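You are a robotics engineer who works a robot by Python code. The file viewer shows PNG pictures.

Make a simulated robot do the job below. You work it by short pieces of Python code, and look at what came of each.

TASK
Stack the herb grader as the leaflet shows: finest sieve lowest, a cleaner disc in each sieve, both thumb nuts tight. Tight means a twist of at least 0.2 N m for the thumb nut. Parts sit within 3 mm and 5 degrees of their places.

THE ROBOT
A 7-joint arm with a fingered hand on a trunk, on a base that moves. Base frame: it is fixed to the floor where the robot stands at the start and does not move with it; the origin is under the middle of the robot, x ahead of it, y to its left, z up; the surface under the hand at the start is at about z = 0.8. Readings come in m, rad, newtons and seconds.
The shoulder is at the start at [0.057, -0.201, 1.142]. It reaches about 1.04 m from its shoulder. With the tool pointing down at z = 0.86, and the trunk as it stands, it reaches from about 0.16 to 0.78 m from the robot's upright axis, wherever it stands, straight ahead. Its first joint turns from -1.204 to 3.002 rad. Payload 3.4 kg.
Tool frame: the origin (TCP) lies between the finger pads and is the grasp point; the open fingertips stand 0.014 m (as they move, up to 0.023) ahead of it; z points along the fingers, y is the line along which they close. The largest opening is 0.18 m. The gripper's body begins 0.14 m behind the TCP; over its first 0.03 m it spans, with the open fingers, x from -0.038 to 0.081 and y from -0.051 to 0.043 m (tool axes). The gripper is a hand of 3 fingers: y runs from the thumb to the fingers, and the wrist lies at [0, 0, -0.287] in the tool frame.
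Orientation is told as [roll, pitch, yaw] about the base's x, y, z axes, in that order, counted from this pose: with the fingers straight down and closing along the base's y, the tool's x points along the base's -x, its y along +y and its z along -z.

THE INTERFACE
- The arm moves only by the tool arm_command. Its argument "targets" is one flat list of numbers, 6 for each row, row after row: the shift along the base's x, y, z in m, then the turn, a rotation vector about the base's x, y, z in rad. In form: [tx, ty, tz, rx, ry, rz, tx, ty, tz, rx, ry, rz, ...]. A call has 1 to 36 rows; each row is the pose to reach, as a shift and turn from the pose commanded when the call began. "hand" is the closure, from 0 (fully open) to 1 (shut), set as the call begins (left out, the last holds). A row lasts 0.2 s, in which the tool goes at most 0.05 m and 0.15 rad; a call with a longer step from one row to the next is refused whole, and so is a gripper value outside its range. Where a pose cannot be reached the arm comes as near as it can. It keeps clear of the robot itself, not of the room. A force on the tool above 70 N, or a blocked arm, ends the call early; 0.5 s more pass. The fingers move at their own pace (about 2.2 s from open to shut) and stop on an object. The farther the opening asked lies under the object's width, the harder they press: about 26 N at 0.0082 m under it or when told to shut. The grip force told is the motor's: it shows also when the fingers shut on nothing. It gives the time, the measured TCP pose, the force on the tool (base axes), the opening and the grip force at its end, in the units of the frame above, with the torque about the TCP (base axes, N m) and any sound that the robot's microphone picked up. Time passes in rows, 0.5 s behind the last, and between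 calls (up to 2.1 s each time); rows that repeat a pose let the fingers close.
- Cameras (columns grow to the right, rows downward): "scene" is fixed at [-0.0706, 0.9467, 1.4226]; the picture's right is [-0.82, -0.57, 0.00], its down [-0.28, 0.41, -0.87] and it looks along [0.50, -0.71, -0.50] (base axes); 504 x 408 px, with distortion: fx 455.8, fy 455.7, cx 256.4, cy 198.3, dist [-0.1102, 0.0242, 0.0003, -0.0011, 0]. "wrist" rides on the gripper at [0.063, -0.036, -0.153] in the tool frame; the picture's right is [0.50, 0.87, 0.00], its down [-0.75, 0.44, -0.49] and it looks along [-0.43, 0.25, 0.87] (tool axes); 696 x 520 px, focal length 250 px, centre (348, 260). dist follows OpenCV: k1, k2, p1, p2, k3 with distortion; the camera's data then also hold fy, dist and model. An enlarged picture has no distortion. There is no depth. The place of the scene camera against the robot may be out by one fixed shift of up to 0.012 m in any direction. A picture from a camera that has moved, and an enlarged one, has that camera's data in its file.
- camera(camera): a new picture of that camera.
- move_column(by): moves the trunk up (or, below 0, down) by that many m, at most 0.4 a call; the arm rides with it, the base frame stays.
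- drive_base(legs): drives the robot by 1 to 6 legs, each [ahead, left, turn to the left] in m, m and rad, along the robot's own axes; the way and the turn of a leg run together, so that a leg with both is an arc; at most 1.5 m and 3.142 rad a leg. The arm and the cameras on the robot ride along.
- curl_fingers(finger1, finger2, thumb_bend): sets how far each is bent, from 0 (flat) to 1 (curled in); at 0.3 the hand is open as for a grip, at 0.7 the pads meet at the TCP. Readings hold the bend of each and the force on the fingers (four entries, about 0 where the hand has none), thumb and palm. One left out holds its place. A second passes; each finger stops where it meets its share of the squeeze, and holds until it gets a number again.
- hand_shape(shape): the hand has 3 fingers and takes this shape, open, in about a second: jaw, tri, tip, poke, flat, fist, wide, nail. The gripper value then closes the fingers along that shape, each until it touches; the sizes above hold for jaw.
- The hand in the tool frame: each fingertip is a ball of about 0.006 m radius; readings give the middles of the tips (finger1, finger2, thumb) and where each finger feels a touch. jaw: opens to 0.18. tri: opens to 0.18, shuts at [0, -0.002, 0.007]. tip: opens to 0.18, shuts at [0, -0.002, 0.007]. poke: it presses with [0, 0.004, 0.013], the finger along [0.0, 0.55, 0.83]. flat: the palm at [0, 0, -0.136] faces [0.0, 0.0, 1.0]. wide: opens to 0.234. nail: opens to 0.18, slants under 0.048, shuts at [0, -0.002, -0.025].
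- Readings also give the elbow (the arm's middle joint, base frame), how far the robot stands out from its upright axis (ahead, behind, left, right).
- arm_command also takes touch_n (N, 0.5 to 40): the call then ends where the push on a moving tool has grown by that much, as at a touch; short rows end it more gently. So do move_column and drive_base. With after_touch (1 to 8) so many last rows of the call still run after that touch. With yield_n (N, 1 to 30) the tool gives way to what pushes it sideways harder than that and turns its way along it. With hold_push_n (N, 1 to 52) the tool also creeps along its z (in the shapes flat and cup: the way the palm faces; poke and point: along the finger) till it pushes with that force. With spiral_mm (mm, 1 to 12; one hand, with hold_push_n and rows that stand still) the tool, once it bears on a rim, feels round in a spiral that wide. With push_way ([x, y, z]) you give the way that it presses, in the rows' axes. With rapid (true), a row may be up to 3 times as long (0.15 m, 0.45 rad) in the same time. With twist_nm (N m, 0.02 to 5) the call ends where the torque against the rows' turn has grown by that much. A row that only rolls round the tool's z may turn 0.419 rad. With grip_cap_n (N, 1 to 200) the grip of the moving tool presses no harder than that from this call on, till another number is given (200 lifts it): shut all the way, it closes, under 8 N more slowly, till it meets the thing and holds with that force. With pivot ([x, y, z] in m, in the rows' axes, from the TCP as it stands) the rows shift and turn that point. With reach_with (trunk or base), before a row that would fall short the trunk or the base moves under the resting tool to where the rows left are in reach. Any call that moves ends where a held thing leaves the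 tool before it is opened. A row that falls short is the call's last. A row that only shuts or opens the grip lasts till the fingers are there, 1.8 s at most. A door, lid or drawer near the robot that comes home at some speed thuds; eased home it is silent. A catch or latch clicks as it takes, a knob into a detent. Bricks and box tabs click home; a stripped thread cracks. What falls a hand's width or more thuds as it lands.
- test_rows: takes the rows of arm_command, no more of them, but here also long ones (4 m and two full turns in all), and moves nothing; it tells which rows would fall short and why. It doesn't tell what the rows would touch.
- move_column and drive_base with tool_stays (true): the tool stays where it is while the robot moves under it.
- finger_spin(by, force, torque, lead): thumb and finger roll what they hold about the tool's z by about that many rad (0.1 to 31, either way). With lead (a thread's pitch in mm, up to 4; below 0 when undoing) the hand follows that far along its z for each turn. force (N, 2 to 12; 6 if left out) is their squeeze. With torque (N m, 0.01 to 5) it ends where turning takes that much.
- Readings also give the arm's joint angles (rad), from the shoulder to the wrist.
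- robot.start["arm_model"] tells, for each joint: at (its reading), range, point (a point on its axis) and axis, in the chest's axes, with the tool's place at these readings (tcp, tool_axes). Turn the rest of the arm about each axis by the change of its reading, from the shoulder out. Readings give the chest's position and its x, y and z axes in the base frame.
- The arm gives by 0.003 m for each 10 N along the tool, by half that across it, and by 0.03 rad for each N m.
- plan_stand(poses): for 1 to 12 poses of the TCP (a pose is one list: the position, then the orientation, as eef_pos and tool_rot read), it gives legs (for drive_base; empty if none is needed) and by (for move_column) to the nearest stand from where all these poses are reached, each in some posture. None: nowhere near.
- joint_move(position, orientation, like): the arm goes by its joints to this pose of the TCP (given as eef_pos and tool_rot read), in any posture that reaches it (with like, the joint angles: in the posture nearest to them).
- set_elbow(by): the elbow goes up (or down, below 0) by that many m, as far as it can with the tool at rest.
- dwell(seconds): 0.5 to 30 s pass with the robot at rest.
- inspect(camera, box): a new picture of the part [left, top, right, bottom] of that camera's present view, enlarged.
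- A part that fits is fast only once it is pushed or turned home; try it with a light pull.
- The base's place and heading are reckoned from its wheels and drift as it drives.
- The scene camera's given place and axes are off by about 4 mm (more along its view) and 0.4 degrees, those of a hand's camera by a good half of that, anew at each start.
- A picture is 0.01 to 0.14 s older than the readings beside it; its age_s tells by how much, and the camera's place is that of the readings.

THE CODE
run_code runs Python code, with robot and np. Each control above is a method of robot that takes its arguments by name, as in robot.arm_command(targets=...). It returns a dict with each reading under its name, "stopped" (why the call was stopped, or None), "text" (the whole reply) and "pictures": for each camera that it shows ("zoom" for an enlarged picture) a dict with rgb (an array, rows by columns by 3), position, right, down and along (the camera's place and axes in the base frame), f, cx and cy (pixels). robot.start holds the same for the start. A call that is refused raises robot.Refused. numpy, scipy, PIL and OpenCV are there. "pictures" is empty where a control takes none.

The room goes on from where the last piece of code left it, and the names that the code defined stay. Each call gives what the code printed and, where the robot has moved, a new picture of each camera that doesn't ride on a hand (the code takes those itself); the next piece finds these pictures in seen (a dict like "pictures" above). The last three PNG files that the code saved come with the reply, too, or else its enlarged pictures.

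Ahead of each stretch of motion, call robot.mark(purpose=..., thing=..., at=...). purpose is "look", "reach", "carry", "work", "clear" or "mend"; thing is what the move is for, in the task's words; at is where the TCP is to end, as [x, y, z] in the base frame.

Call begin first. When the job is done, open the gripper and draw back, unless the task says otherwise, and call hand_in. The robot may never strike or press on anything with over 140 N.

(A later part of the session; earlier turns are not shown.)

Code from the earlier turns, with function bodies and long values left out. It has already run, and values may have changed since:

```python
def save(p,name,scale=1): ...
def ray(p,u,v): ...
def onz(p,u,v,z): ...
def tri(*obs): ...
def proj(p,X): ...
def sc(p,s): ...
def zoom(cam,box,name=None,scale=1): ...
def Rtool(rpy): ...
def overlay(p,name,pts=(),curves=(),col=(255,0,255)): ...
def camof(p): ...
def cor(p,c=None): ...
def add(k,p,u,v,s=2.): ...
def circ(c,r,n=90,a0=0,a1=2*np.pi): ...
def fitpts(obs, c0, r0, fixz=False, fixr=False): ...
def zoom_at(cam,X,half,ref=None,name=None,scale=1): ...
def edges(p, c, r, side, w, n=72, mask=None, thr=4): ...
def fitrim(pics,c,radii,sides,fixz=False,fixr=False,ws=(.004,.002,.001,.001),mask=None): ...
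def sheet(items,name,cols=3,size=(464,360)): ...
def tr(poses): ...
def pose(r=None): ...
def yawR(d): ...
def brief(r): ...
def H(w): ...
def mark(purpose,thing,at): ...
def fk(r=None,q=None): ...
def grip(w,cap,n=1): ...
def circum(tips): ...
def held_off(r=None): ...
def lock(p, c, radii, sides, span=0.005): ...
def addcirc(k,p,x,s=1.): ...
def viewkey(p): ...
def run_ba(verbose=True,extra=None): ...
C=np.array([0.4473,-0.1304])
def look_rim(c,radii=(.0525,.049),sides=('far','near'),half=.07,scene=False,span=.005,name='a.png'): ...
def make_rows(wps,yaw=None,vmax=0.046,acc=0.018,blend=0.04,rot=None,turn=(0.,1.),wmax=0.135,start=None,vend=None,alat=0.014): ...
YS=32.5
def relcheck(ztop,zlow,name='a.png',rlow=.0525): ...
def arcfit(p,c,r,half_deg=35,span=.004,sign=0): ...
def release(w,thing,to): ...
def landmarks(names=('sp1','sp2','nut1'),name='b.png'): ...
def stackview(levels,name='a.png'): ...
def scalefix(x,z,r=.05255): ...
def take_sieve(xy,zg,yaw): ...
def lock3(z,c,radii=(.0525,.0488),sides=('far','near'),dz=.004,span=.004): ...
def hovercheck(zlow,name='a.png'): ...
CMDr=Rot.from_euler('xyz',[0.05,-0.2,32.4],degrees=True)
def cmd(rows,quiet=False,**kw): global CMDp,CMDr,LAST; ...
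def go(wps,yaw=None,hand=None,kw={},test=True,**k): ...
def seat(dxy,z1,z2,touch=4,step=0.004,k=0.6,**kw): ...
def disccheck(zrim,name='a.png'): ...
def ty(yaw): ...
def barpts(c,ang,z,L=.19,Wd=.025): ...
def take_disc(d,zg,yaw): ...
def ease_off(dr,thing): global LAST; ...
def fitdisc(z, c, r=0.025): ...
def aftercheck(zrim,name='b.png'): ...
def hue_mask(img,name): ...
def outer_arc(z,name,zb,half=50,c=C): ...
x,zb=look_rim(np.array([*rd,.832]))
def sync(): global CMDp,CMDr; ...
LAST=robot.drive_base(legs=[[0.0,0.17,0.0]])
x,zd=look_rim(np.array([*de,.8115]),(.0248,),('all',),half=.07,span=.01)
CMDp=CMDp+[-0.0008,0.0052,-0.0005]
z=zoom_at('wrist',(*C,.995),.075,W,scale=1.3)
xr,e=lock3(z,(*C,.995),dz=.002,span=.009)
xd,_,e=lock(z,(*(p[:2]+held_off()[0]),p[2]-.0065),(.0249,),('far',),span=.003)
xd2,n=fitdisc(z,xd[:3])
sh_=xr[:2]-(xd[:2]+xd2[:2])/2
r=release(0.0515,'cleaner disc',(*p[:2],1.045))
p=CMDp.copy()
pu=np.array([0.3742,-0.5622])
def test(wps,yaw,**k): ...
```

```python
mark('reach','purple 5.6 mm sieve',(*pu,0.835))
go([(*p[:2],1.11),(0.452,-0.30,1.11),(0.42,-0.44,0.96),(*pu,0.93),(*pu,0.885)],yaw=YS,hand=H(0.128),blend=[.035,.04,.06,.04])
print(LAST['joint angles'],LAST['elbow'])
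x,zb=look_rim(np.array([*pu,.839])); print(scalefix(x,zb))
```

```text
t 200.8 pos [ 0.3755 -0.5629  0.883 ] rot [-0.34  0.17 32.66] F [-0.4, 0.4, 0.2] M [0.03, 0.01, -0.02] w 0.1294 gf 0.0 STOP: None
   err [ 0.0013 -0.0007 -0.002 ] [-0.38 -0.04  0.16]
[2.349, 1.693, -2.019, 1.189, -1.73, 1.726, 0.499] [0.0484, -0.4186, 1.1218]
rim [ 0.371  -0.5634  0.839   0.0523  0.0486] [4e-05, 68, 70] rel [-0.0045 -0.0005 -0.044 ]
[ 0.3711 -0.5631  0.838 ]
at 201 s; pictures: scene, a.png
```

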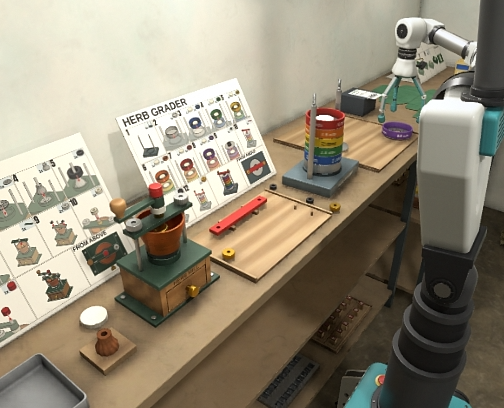

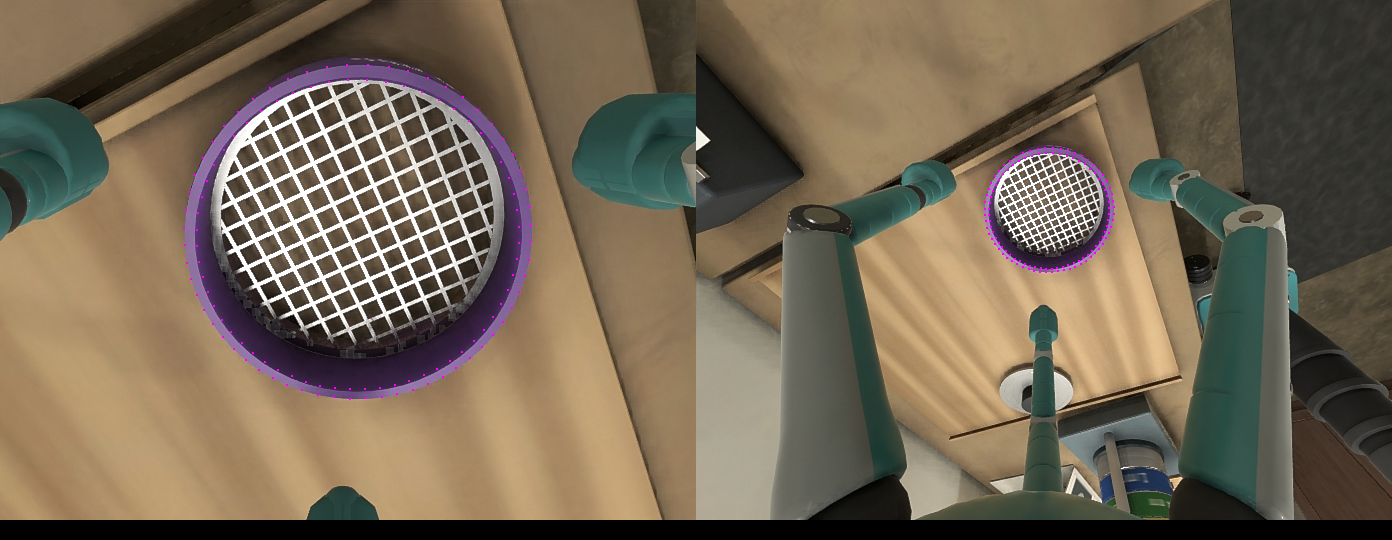

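```python
take_sieve(scalefix(x,zb)[:2]+[-0.0005,0.0005],0.8362,YS)
p=CMDp.copy()
cands=[([(*p[:2],0.92),(0.43,-0.44,0.97),(0.46,-0.33,1.13),(*C,1.13),(*C,1.037)],[.04,.06,.04,.035]),
([(*p[:2],0.92),(0.50,-0.42,0.97),(0.52,-0.30,1.13),(*C,1.13),(*C,1.037)],[.04,.06,.05,.035])]
ok=None
for wps,bl in cands:
    t=test(wps,YS,blend=bl); print(t)
    if ok is None and t.startswith('every'): ok=(wps,bl)
rows=make_rows(ok[0],YS,start=(CMDp,CMDr),blend=ok[1]); print(np.round(rows[:,:3]+CMDp,3))
```

```text
t 202.1 pos [ 0.3724 -0.564   0.8367] rot [-0.34  0.17 32.66] F [0.0, 0.2, -0.8] M [-0.01, -0.02, -0.03] w 0.1294 gf 0.1 STOP: None
   err [ 0.0018 -0.0014  0.0005] [-0.38 -0.04  0.16]
t 203.2 pos [ 0.3721 -0.5639  0.8364] rot [-0.34  0.17 32.66] F [-0.4, -0.6, 0.1] M [0.02, 0.02, -0.01] w 0.0972 gf 8.3 STOP: None
   err [ 0.0015 -0.0013  0.0002] [-0.38 -0.04  0.16]
ff [5.8, 5.8, 0.0, 0.1, 5.0, 0.0] tips [[0.0482, 0.0275, 0.0075], [-0.0491, 0.0277, 0.0076], [0.0004, -0.0553, 0.0075]]
[0.0002 0.0006] 0.05572765873275253
every row is in reach
every row is in reach
[[ 0.371 -0.563  0.851]
 [ 0.371 -0.563  0.882]
 [ 0.373 -0.557  0.909]
 [ 0.381 -0.542  0.927]
 [ 0.394 -0.514  0.94 ]
 [ 0.412 -0.477  0.956]
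 [ 0.427 -0.443  0.978]
 [ 0.437 -0.413  1.009]
 [ 0.444 -0.389  1.045]
 [ 0.451 -0.364  1.08 ]
 [ 0.456 -0.342  1.109]
 [ 0.458 -0.318  1.125]
 [ 0.457 -0.287  1.13 ]
 [ 0.455 -0.244  1.13 ]
 [ 0.452 -0.2    1.13 ]
 [ 0.449 -0.164  1.13 ]
 [ 0.448 -0.142  1.124]
 [ 0.447 -0.132  1.109]
 [ 0.447 -0.13   1.08 ]
 [ 0.447 -0.13   1.05 ]
 [ 0.447 -0.13   1.037]]
at 203 s; pictures: scene
```

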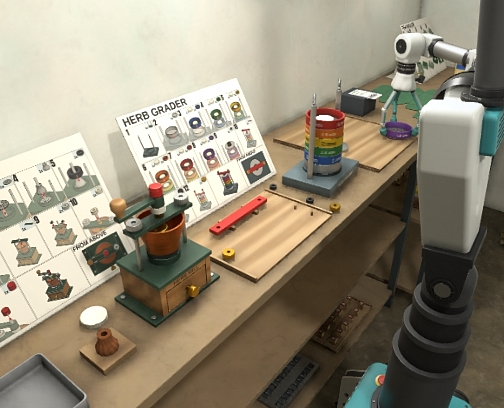

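```python
mark('carry','purple 5.6 mm sieve',(*C,1.017))
go(ok[0],YS,blend=ok[1]); print(LAST['joint angles'],LAST['elbow'])
xc,cr=hovercheck(0.9945)
```

```text
t 208.0 pos [ 0.4481 -0.1303  1.0354] rot [-0.34  0.17 32.66] F [-0.4, 0.1, -0.9] M [-0.01, 0.02, 0.0] w 0.0968 gf 7.9 STOP: None
   err [ 0.0008  0.0001 -0.0016] [-0.38 -0.04  0.16]
[2.501, 1.143, -2.107, 1.881, -1.216, 1.693, 1.67] [0.192, -0.368, 1.2739]
held wrist [ 0.4481 -0.1313  1.0392] [5e-05, 68, 70] rel [ 0.     -0.001   0.0038] tips [0.0008 0.0006]
ring arc [(np.float64(13.0), array([ 0.4451, -0.1312])), (np.float64(9.3), array([ 0.4509, -0.1266])), (np.float64(9.2), array([ 0.4481, -0.1264]))]
at 208 s; pictures: scene, a.png
```

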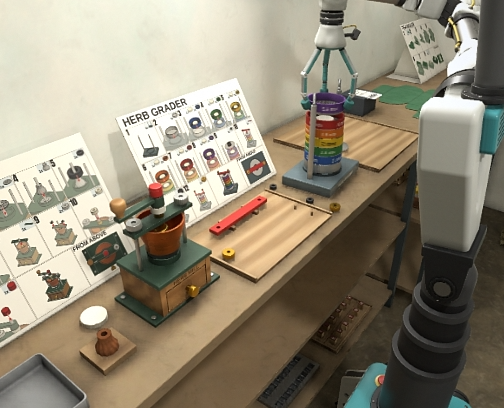

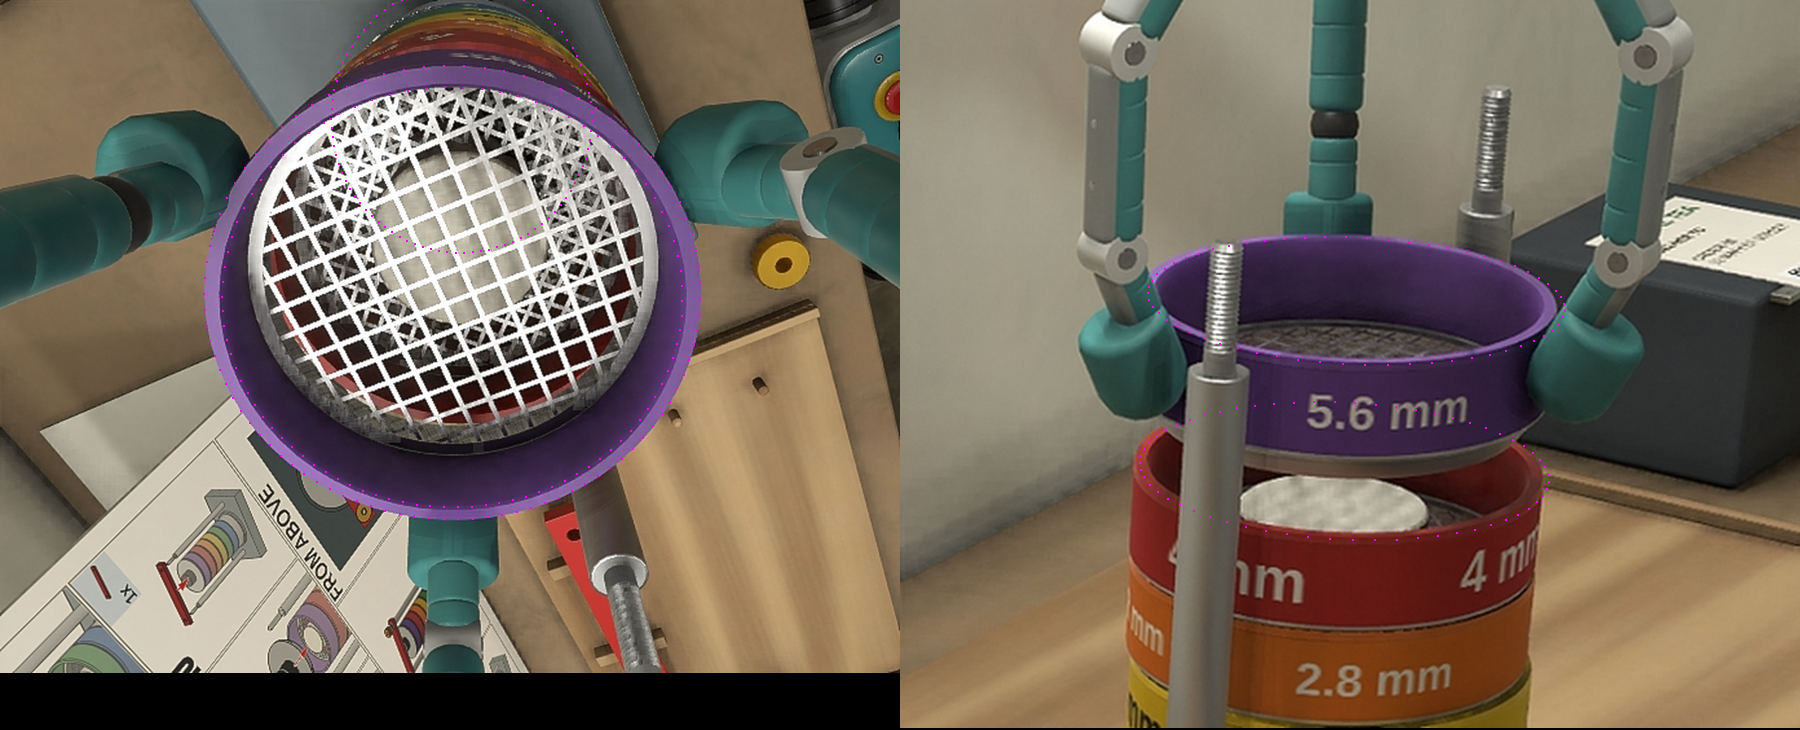

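```python
PL=np.array([0.4437,-0.0506]); PR=np.array([0.4507,-0.2105])
def posts(name='b.png',zsh=1.0425):
    W=robot.camera(camera='wrist')['pictures']['wrist']; out=[];items=[]
    for pp in(PL,PR):
        z=zoom_at('wrist',(*pp,zsh),.014,W); x,_,e=lock(z,(*pp,zsh),(.0074,),('near',),span=.004); print('post',x,e); out.append(x); items.append((z,[circ(x[:3],x[3],30)]))
    sheet(items,name,cols=2,size=(696,520)); m=(out[0][:2]+out[1][:2])/2; print('mid',m,'dist',np.linalg.norm(out[0][:2]-out[1][:2])); return m,out
m,po=posts(); print(xc[:2]-m)
```

```text
post [ 0.4419 -0.0515  1.0425  0.0071] [5e-05, 33, 34]
post [ 0.4483 -0.2114  1.0425  0.0068] [7e-05, 29, 30]
mid [ 0.4451 -0.1314] dist 0.16001308055042207
[0.003  0.0001]
at 208 s; pictures: b.png
```

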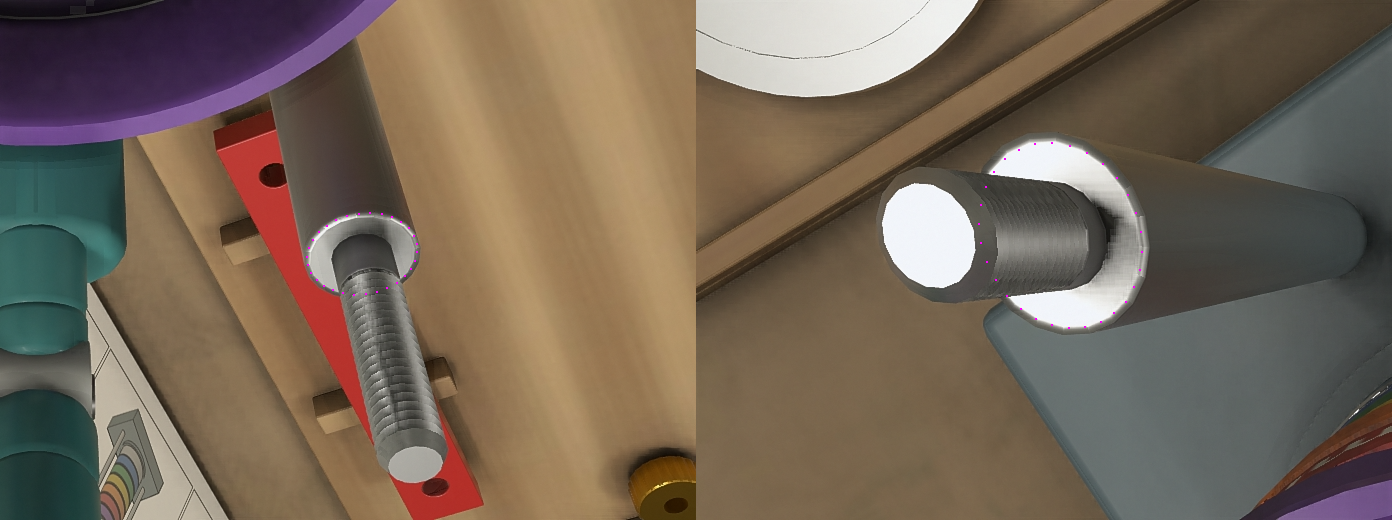

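```python
r=seat(m+[0.0004,0.0003]-xc[:2],1.026,1.009,touch=4,k=0.3)
xc,cr=hovercheck(0.9945); m,po=posts(); print(xc[:2]-cr,xc[:2]-m)
```

```text
t 210.1 pos [ 0.4447 -0.1307  1.0159] rot [-0.23  0.17 32.66] F [0.1, -0.5, 0.6] M [0.03, -0.01, -0.02] w 0.0968 gf 7.8 STOP: stopped in row 8: the force on the tool changed by as much as was asked; the commanded pose now lies on the row's line, as far along as the tool got
   err [-0.0002 -0.0005  0.    ] [-0.29  0.02  0.16]
held wrist [ 0.4475 -0.1311  1.0209] [5e-05, 68, 71] rel [ 0.0028 -0.0004  0.005 ] tips [0.0008 0.0006]
ring arc [(np.float64(16.8), array([ 0.4465, -0.131 ])), (np.float64(8.5), array([ 0.4497, -0.1264])), (np.float64(5.4), array([ 0.4457, -0.1324]))]
post [ 0.443  -0.0511  1.0425  0.0072] [5e-05, 28, 34]
post [ 0.4494 -0.2114  1.0425  0.0069] [5e-05, 24, 31]
mid [ 0.4462 -0.1312] dist 0.16044515898868508
[ 0.001  -0.0001] [0.0014 0.0001]
at 210 s; pictures: scene, a.png, b.png
```

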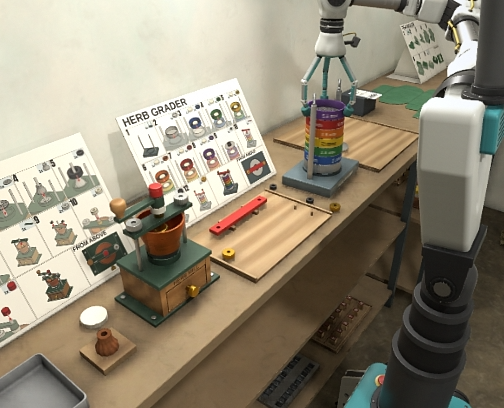

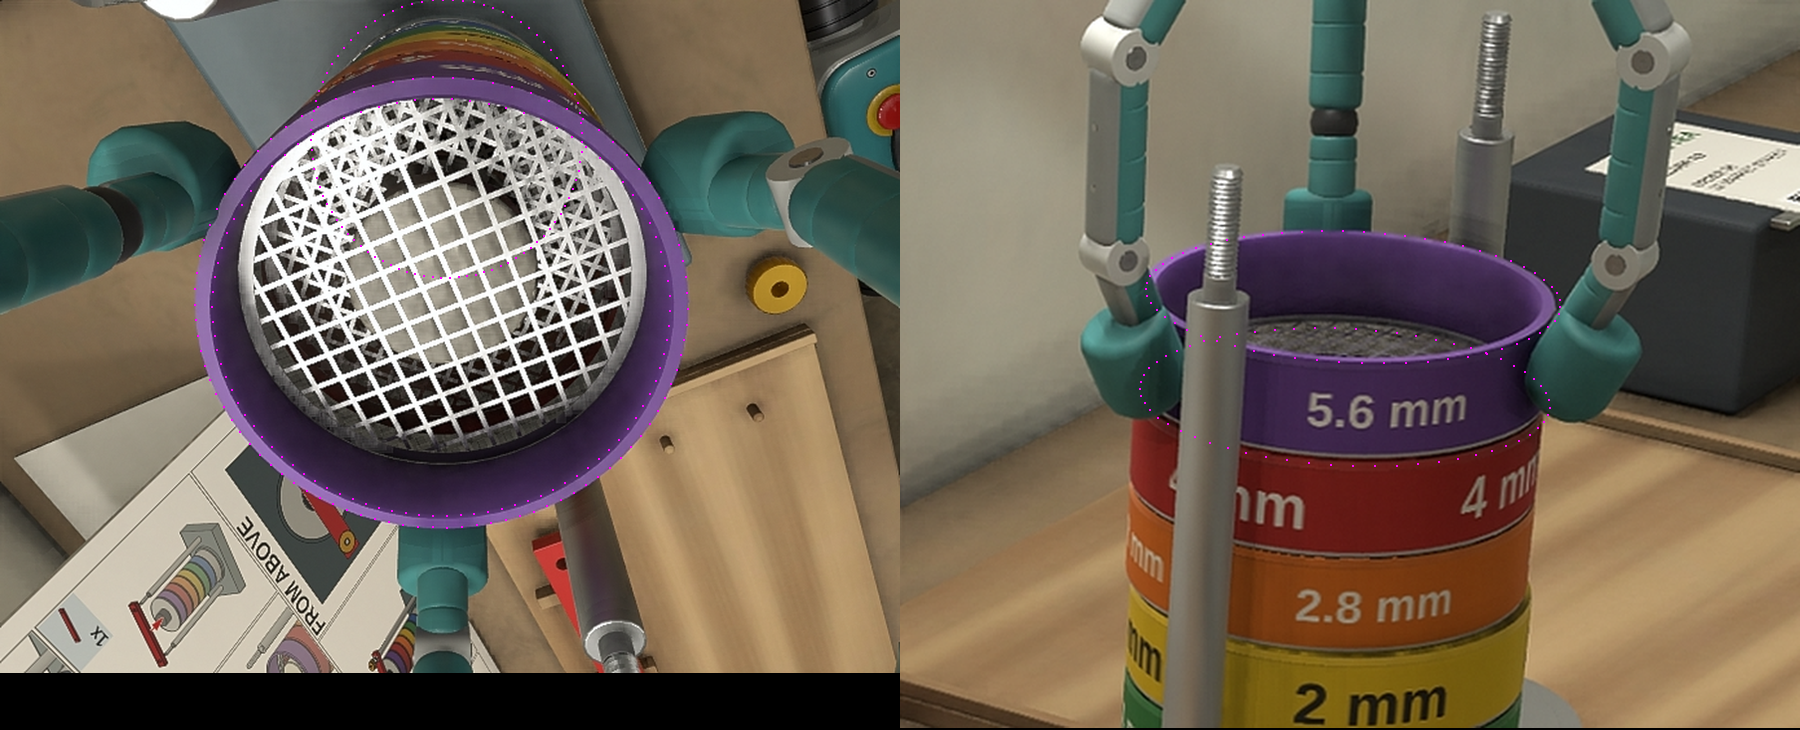

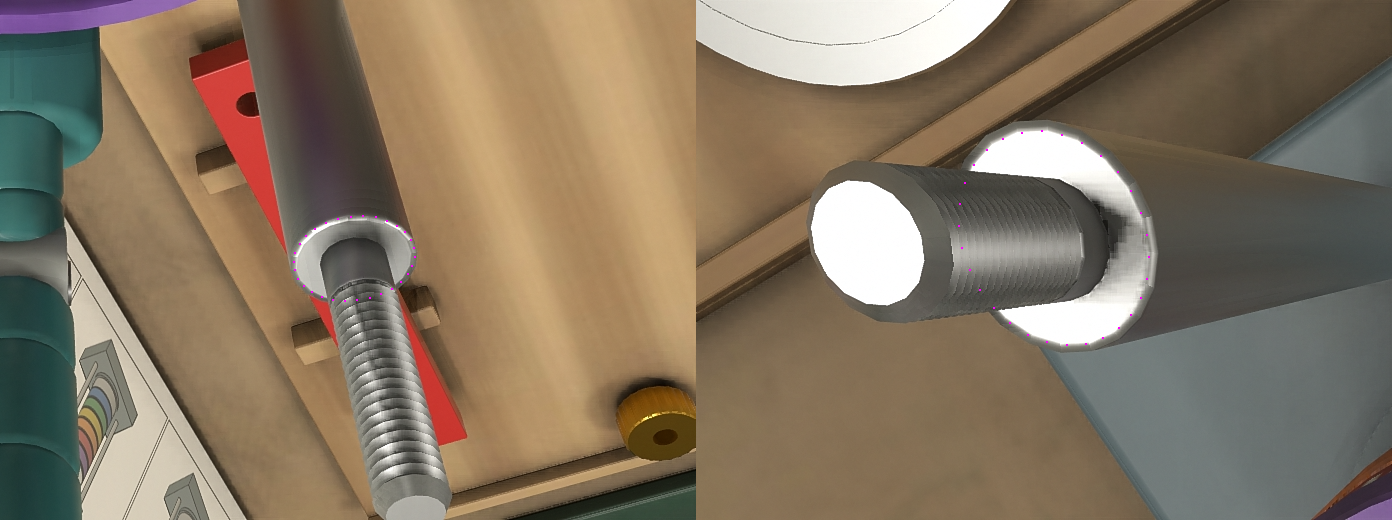

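```python
p=CMDp.copy(); release(0.125,'purple 5.6 mm sieve',(*p[:2],1.12))
go([(*p[:2],1.125)])
sf=zoom('scene',[40,265,190,385],None,2); q=cor(sf); save(sf,'a.png')
```

```text
t 211.5 pos [ 0.445  -0.131   1.0162] rot [-0.34  0.17 32.66] F [-0.2, 0.7, -0.6] M [0.0, 0.01, 0.0] w 0.1254 gf 0.1 STOP: None
   err [ 0.0001 -0.0008  0.0003] [-0.38 -0.04  0.16]
t 213.0 pos [ 0.4461 -0.1311  1.127 ] rot [-0.34  0.11 32.66] F [0.0, -0.8, -0.2] M [-0.01, 0.0, -0.02] w 0.1254 gf 0.0 STOP: None
   err [ 0.0012 -0.0009  0.002 ] [-0.35 -0.09  0.16]
at 213 s; pictures: scene, a.png
```

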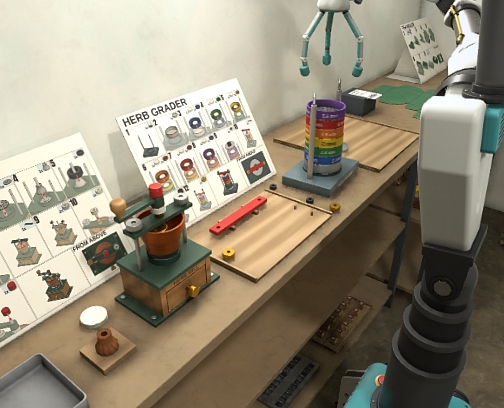

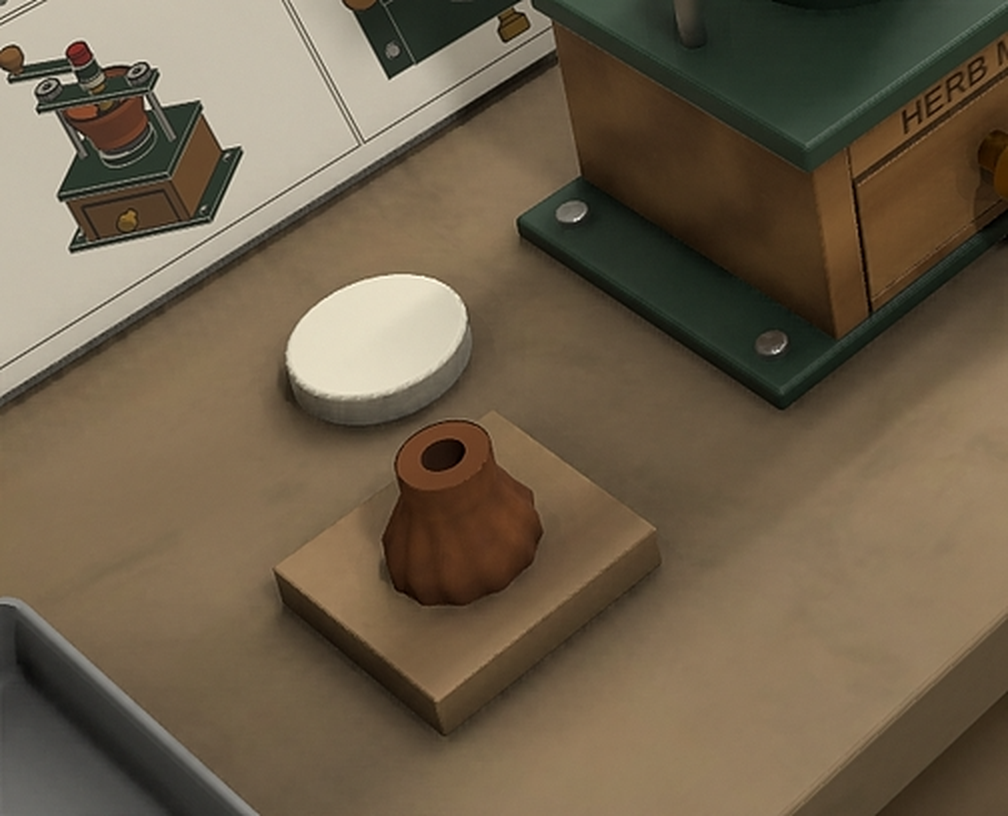

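```python
x,_,e=lock(sf,(0.5203,0.6204,.812),(.0248,),('far',),span=.005); print('disc',x,e); df=x[:2].copy()
for nm,uv,z in [('block',(493,411),.813),('block',(275,570),.813),('block',(655,529),.813),('burr top',(444,454),.85),('burr base',(462,545),.815),('plate',(518,219),.807),('plate',(783,390),.807),('leaf',(0,405),.801),('leaf',(555,58),.801)]: print(nm,onz(q,*uv,z))
print(robot.plan_stand(poses=[[0.52,0.62,0.816,0,0,1.4],[0.535,0.65,1.12,0,0,1.4]])['text'])
```

```text
disc [0.5215 0.6196 0.812  0.0244] [8e-05, 36, 36]
block [0.4695 0.6203 0.813 ]
block [0.4717 0.6893 0.813 ]
block [0.4009 0.6232 0.813 ]
burr top [0.4344 0.6571 0.85  ]
burr base [0.4367 0.6569 0.815 ]
plate [0.5312 0.5617 0.807 ]
plate [0.4142 0.565  0.807 ]
leaf [0.5969 0.6925 0.801 ]
leaf [0.5884 0.5002 0.801 ]
legs: [[0.075, 0.375, 0.0]]
by: 0.0
at 213 s; pictures: scene
```

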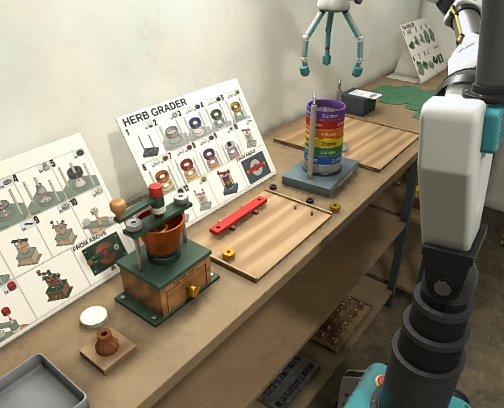

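```python
for dy,dz in[(0.28,0),(0.28,0.12),(0.34,0),(0.34,0.12)]:
    s=np.array([0,dy,dz]); w=[np.array(v)-s for v in[(0.50,0.40,1.12),(0.535,0.65,1.12),(0.535,0.65,0.92),(*df,0.86),(*df,0.8165)]]
    print(dy,dz,test(w,80,blend=[.05,.05,.03,.02],turn=(0,.5)))
```

```text
0.28 0 every row is in reach
0.28 0.12 every row is in reach
0.34 0 every row is in reach
0.34 0.12 every row is in reach
at 213 s; pictures: scene
```

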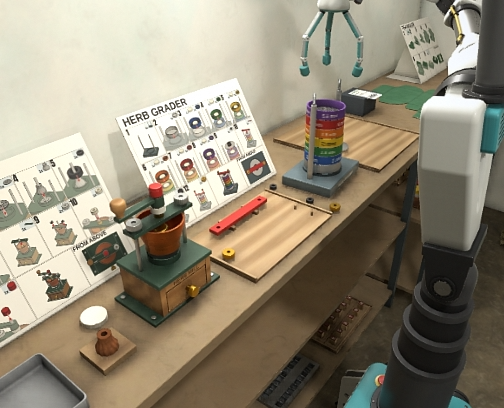

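```python
mark('reach','cleaner disc',(*df,0.8165))
LAST=robot.drive_base(legs=[[0.0,0.30,0.0]]); brief(LAST); print(LAST['robot x, y, heading']); sync()
go([(0.51,0.45,1.12),(0.535,0.655,1.12),(0.535,0.655,0.90)],yaw=80,hand=H(0.068),blend=[.05,.04],turn=(0,.55))
print(LAST['joint angles'],LAST['elbow'])
x,zd=look_rim(np.array([*df,.8115]),(.0248,),('all',),half=.07,span=.012)
zoom('scene',[40,130,240,350],'b.png',2);
```

```text
t 215.7 pos [0.4456 0.1698 1.1257] rot [-0.34  0.17 32.14] F [-0.4, 0.0, -0.2] M [-0.01, -0.01, 0.01] w 0.1254 gf 0.1 STOP: None
[0.0017, 0.4747, -0.005]
t 219.9 pos [0.5346 0.6536 0.9002] rot [-0.17  0.06 80.1 ] F [0.4, 0.3, 0.2] M [0.01, 0.04, -0.01] w 0.0666 gf 0.0 STOP: None
   err [-0.0004 -0.0014  0.0002] [-0.09 -0.16  0.1 ]
[2.002, -0.059, -1.957, 1.218, -1.124, 1.325, 1.321] [0.4199, 0.3198, 1.2642]
rim [0.5268 0.6241 0.8115 0.0246] [6e-05, 72, 72] rel [-0.0078 -0.0295 -0.0887]
at 220 s; pictures: scene, a.png, b.png
```

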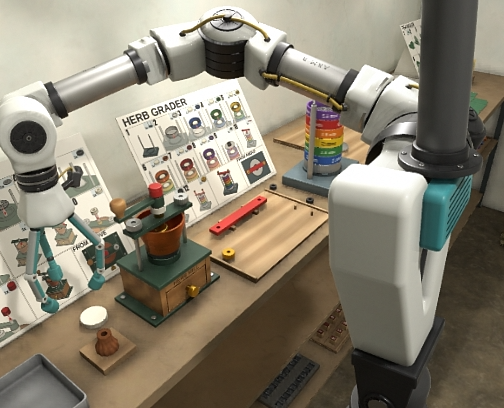

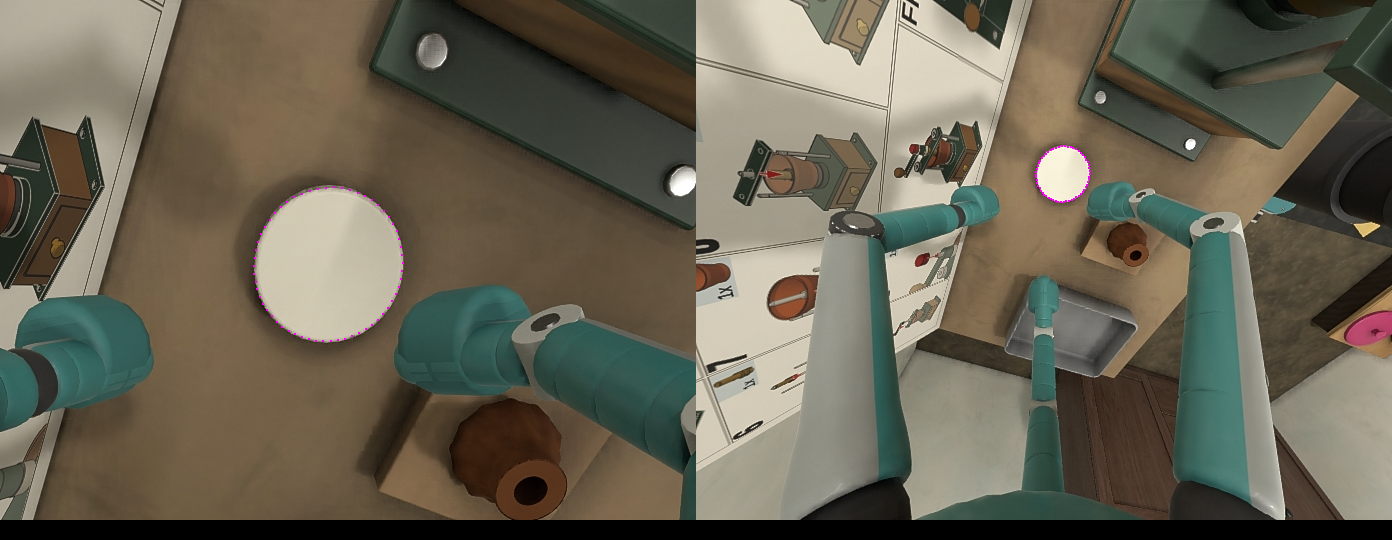

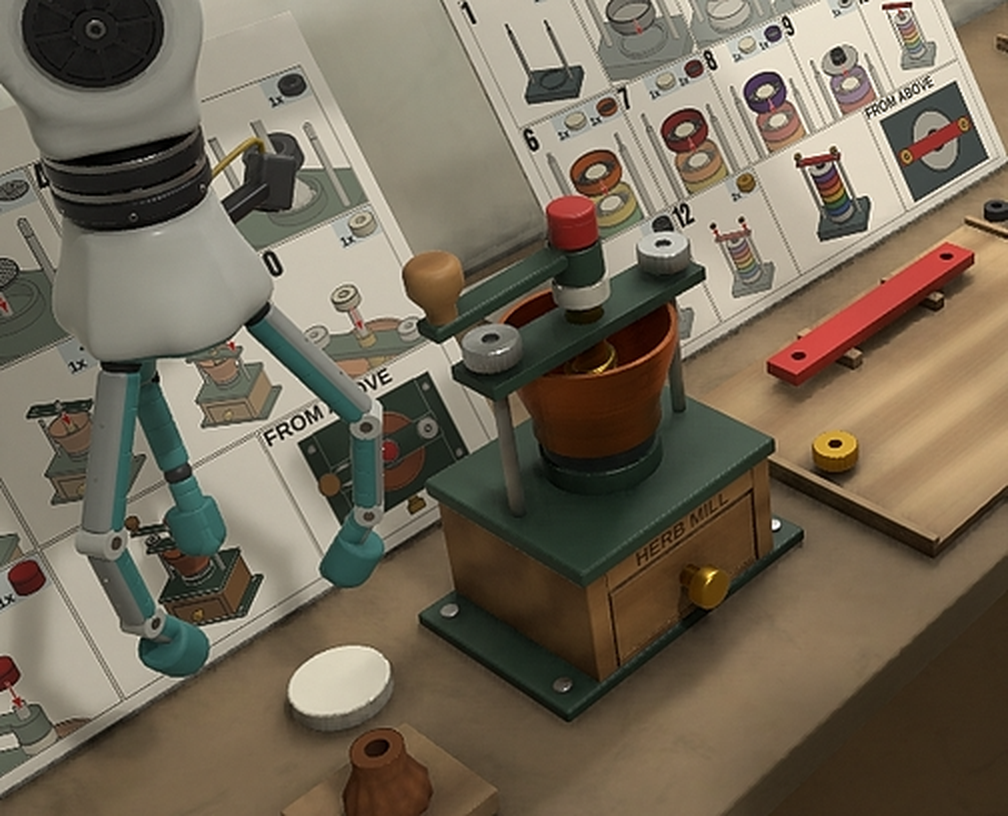

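```python
d=x[:2]+[0.0003,0.0008]
go([(*d,0.852),(*d,0.8168)],yaw=80,blend=[.02],acc=0.008,vmax=0.018)
r=grip(0.035,6); o,rad=held_off(); print(o,rad)
assert 0.027<rad<0.032 and min(r['finger forces'][0],r['finger forces'][1],r['finger forces'][4])>2
mark('carry','cleaner disc',(*C,1.014))
go([(*d,0.85),(0.538,0.658,0.90),(0.538,0.658,1.125),(0.447,0.22,1.125)],yaw=YS,blend=[.02,.02,.04],turn=(.55,1))
print(LAST['finger forces'],LAST['joint angles'],LAST['elbow'])
```

```text
t 221.7 pos [0.5257 0.6235 0.8177] rot [-0.17  0.06 80.1 ] F [0.5, 0.3, 0.3] M [-0.02, -0.02, -0.02] w 0.0666 gf 0.0 STOP: None
   err [-0.0014 -0.0014  0.0009] [-0.09 -0.16  0.1 ]
t 222.5 pos [0.5258 0.6234 0.8176] rot [-0.17  0.06 80.1 ] F [0.2, 0.2, -0.4] M [0.0, 0.02, -0.01] w 0.0463 gf 5.9 STOP: None
   err [-0.0013 -0.0015  0.0008] [-0.09 -0.16  0.1 ]
ff [3.6, 3.6, 0.1, 0.0, 3.3, 0.0] tips [[0.0254, 0.0148, 0.0072], [-0.0256, 0.0148, 0.0083], [0.0001, -0.0281, 0.0067]]
[-0.0009  0.0003] 0.029028894105100775
t 227.6 pos [0.4464 0.2193 1.1263] rot [-0.11  0.23 32.66] F [-0.2, -0.1, -0.1] M [0.0, -0.04, -0.03] w 0.0462 gf 5.4 STOP: None
   err [-0.0006 -0.0007  0.0013] [-0.22  0.13  0.16]
[5.2, 5.1, 0.0, 0.0, 4.0, 0.0] [2.543, 0.983, -1.998, 1.775, -1.072, 1.792, 1.735] [0.2157, -0.0325, 1.3221]
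at 228 s; pictures: scene
```

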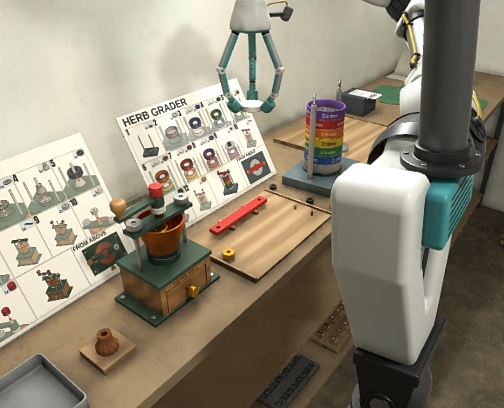

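```python
LAST=robot.drive_base(legs=[[0.0,-0.35,0.0]]); brief(LAST); print(LAST['robot x, y, heading']); sync()
W=robot.camera(camera='wrist')['pictures']['wrist']; z=zoom_at('wrist',(*C,1.02),.08,W,scale=1.3)
xr,e=lock3(z,(*C,1.0205),dz=.002,span=.012); print('rim',xr,e)
sheet([(z,[circ(xr,.0525,60)])],'a.png',cols=1,size=(904,676))
```

```text
t 230.1 pos [ 0.4444 -0.1269  1.1251] rot [-0.34  0.34 32.54] F [-0.5, 0.1, -0.6] M [0.02, -0.01, -0.01] w 0.0462 gf 5.9 STOP: None
[-0.0002, 0.1248, -0.012]
rim [ 0.4476 -0.1352  1.0208] [6e-05, 33, 41]
at 230 s; pictures: scene, a.png
```

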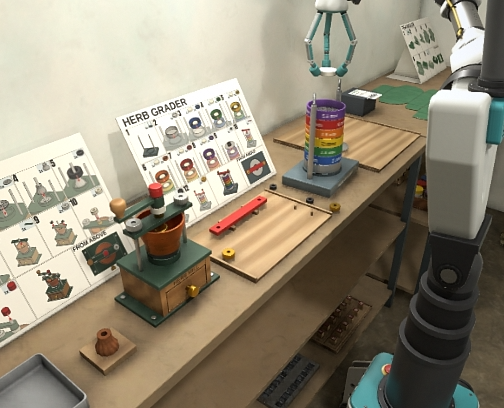

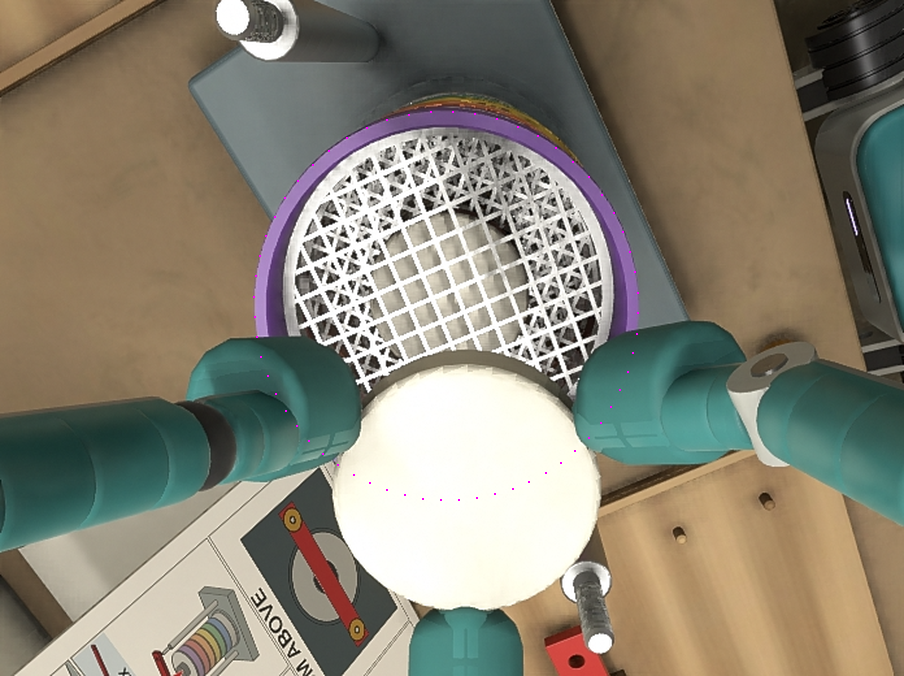

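```python
C0=C.copy(); PL0,PR0=PL.copy(),PR.copy()
PL=PL0+[-0.0005,-0.0045]; PR=PR0+[-0.0005,-0.0045]
m,po=posts(); PL,PR=po[0][:2].copy(),po[1][:2].copy(); C=m.copy(); print(np.degrees(np.arctan2(*(PL-PR)[::-1])))
assert abs(np.linalg.norm(PL-PR)-.16)<.002
go([(*(xr[:2]+[0.0005,0.0005]),1.08),(*(xr[:2]+[0.0005,0.0005]),1.049)],yaw=YS,blend=[.03],acc=0.010,turn=(0,.4))
W=robot.camera(camera='wrist')['pictures']['wrist']; z=zoom_at('wrist',(*C,1.025),.07,W,scale=1.3)
xr,e=lock3(z,(*C,1.0205),dz=.002,span=.005); print('rim',xr,e)
p,_=pose(); xd,_,e=lock(z,(*(p[:2]+held_off()[0]),p[2]-.0065),(.0249,),('far',),span=.003); print(xd,e,xd[:3]-p,held_off())
xd2,n=fitdisc(z,xd[:3]); print(xd2,n); m,po=posts(); print('rim-mid',xr[:2]-m)
sheet([(z,[circ(xr,.0525,60),circ(xd[:3],xd[3],40)])],'a.png',cols=1,size=(904,676))
```

```text
post [ 0.4436 -0.0553  1.0425  0.0071] [5e-05, 33, 33]
post [ 0.4488 -0.2155  1.0425  0.007 ] [3e-05, 30, 30]
mid [ 0.4462 -0.1354] dist 0.1603177461760774
91.849352200309
t 231.5 pos [ 0.4489 -0.1389  1.0486] rot [-0.06 -0.17 32.49] F [0.3, -0.3, -0.3] M [0.0, 0.04, -0.01] w 0.0462 gf 5.8 STOP: None
   err [ 0.0008 -0.0042 -0.0004] [ 0.04 -0.18 -0.01]
rim [ 0.4466 -0.1365  1.0211] [7e-05, 48, 55]
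[ 0.4489 -0.1383  1.0421  0.025 ] [5e-05, 38, 42] [ 0.      0.0006 -0.0065] (array([-0.0004,  0.0008]), np.float64(0.029028894105100775))
[ 0.4492 -0.1379  1.0421  0.0241] 65
post [ 0.4426 -0.0562  1.0425  0.0071] [6e-05, 34, 34]
post [ 0.4481 -0.2164  1.0425  0.007 ] [2e-05, 30, 30]
mid [ 0.4454 -0.1363] dist 0.16023387384260862
rim-mid [ 0.0013 -0.0002]
at 231 s; pictures: scene, b.png, a.png
```

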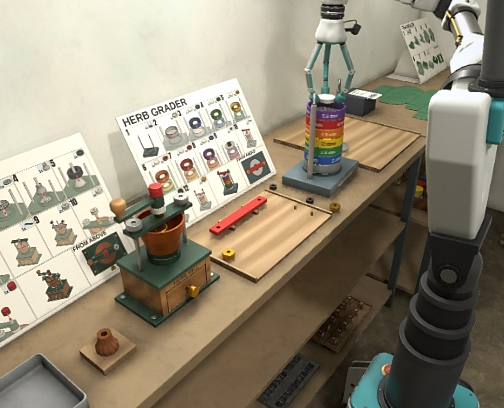

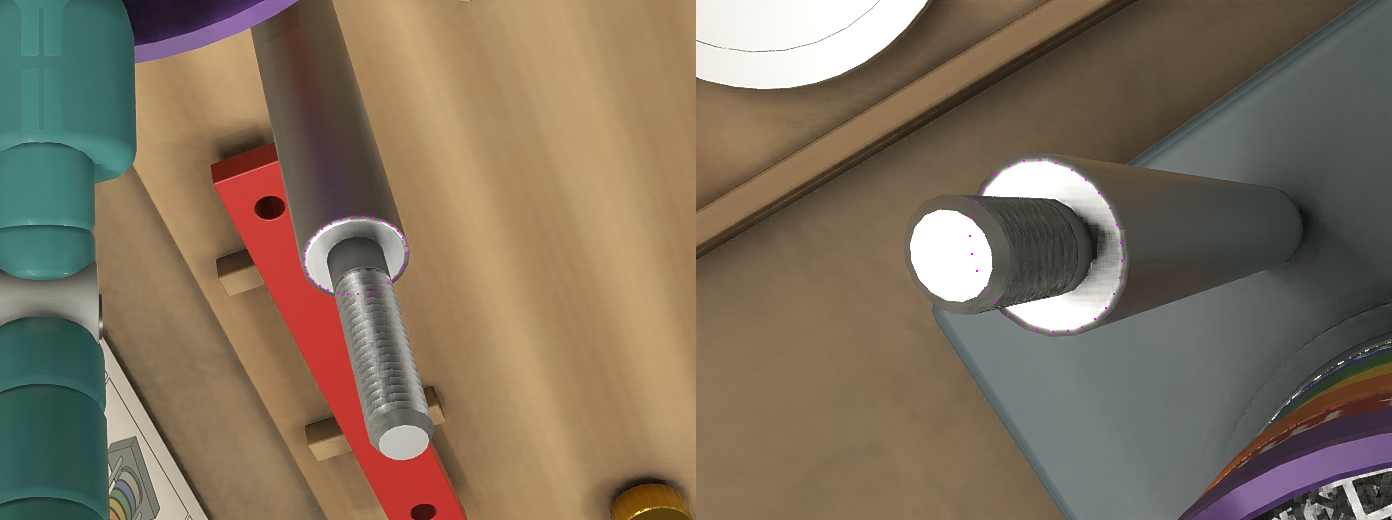

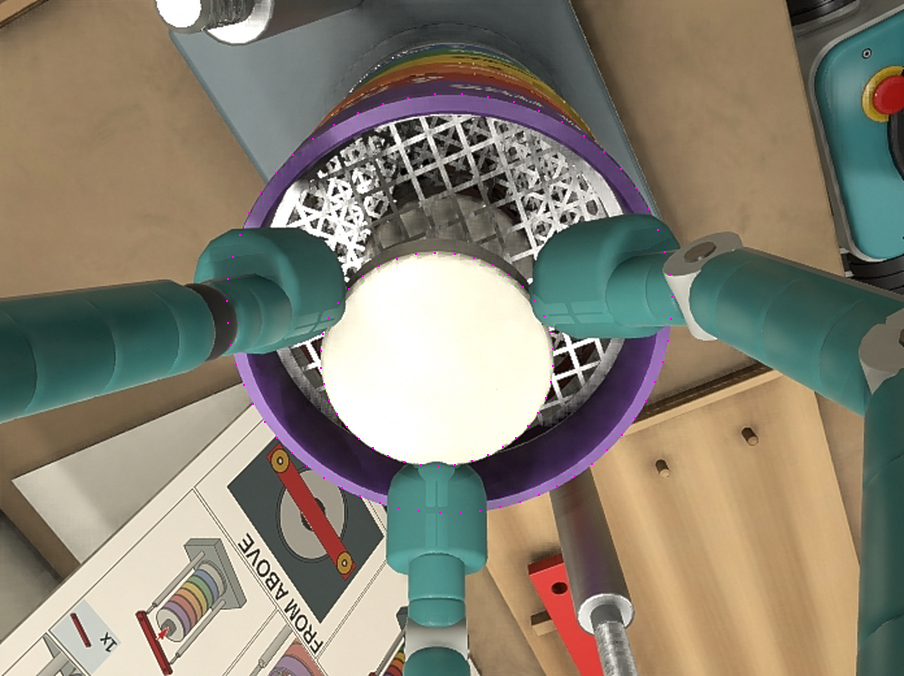

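```python
CMDp=CMDp+[0.0005,-0.0038,0]; C=np.array([0.4458,-0.1359]); PL=np.array([0.4431,-0.0558]); PR=np.array([0.4485,-0.2160])
r=seat([-0.0028,0.0015],1.035,1.009,touch=2.0,step=0.005,k=0.3); print(r['finger forces'])
assert pose()[0][2]<1.02
p=CMDp.copy(); r=release(0.0515,'cleaner disc',(*p[:2],1.07)); print(r['finger forces'],np.linalg.norm(np.array(r['fingertips'])[:,:2],axis=1))
go([(*p[:2],1.07)],vend=0.06,acc=0.010)
m,po=posts('c.png'); xr,xd,cr=aftercheck(1.0205); print('rim-mid',xr[:2]-m,'disc-mid',xd[:2]-m)
```

```text
t 233.9 pos [ 0.4461 -0.1368  1.0161] rot [ 0.   -0.17 32.49] F [0.3, -0.9, 0.5] M [-0.02, 0.01, -0.04] w 0.0464 gf 5.4 STOP: stopped in row 9: the force on the tool changed by as much as was asked; the commanded pose now lies on the row's line, as far along as the tool got
   err [0.0002 0.0003 0.    ] [ 0.09 -0.14 -0.01]
[5.4, 5.2, 0.0, 0.0, 4.1, 0.1]
t 235.4 pos [ 0.4462 -0.1371  1.0161] rot [ 0.23 -0.06 32.54] F [0.7, -0.4, 1.0] M [0.06, 0.05, -0.03] w 0.0508 gf 0.1 STOP: None
   err [0.0003 0.     0.    ] [0.22 0.07 0.04]
[1.5, 0.5, 0.0, 0.1, 0.0, 0.0] [0.0306 0.0328 0.0297]
t 236.6 pos [ 0.447  -0.1373  1.0691] rot [ 0.23 -0.11 32.54] F [1.2, -0.2, -0.2] M [-0.02, -0.02, 0.02] w 0.0506 gf 0.1 STOP: None
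   err [ 0.0011 -0.0002 -0.0009] [0.25 0.03 0.04]
post [ 0.4425 -0.0555  1.0425  0.0071] [6e-05, 34, 34]
post [ 0.4476 -0.2159  1.0425  0.007 ] [2e-05, 29, 29]
mid [ 0.4451 -0.1357] dist 0.16046017564096243
rim [ 0.4451 -0.1353  1.0208] [5e-05, 46, 56] disc [ 0.4458 -0.1351  1.0093  0.0238] 82 | disc-rim [0.0007 0.0003] rim-ring [ 0.0003 -0.    ] disc-ring [0.001  0.0002] 22.3
rim-mid [0.     0.0004] disc-mid [0.0008 0.0006]
at 237 s; pictures: scene, c.png, b.png
```

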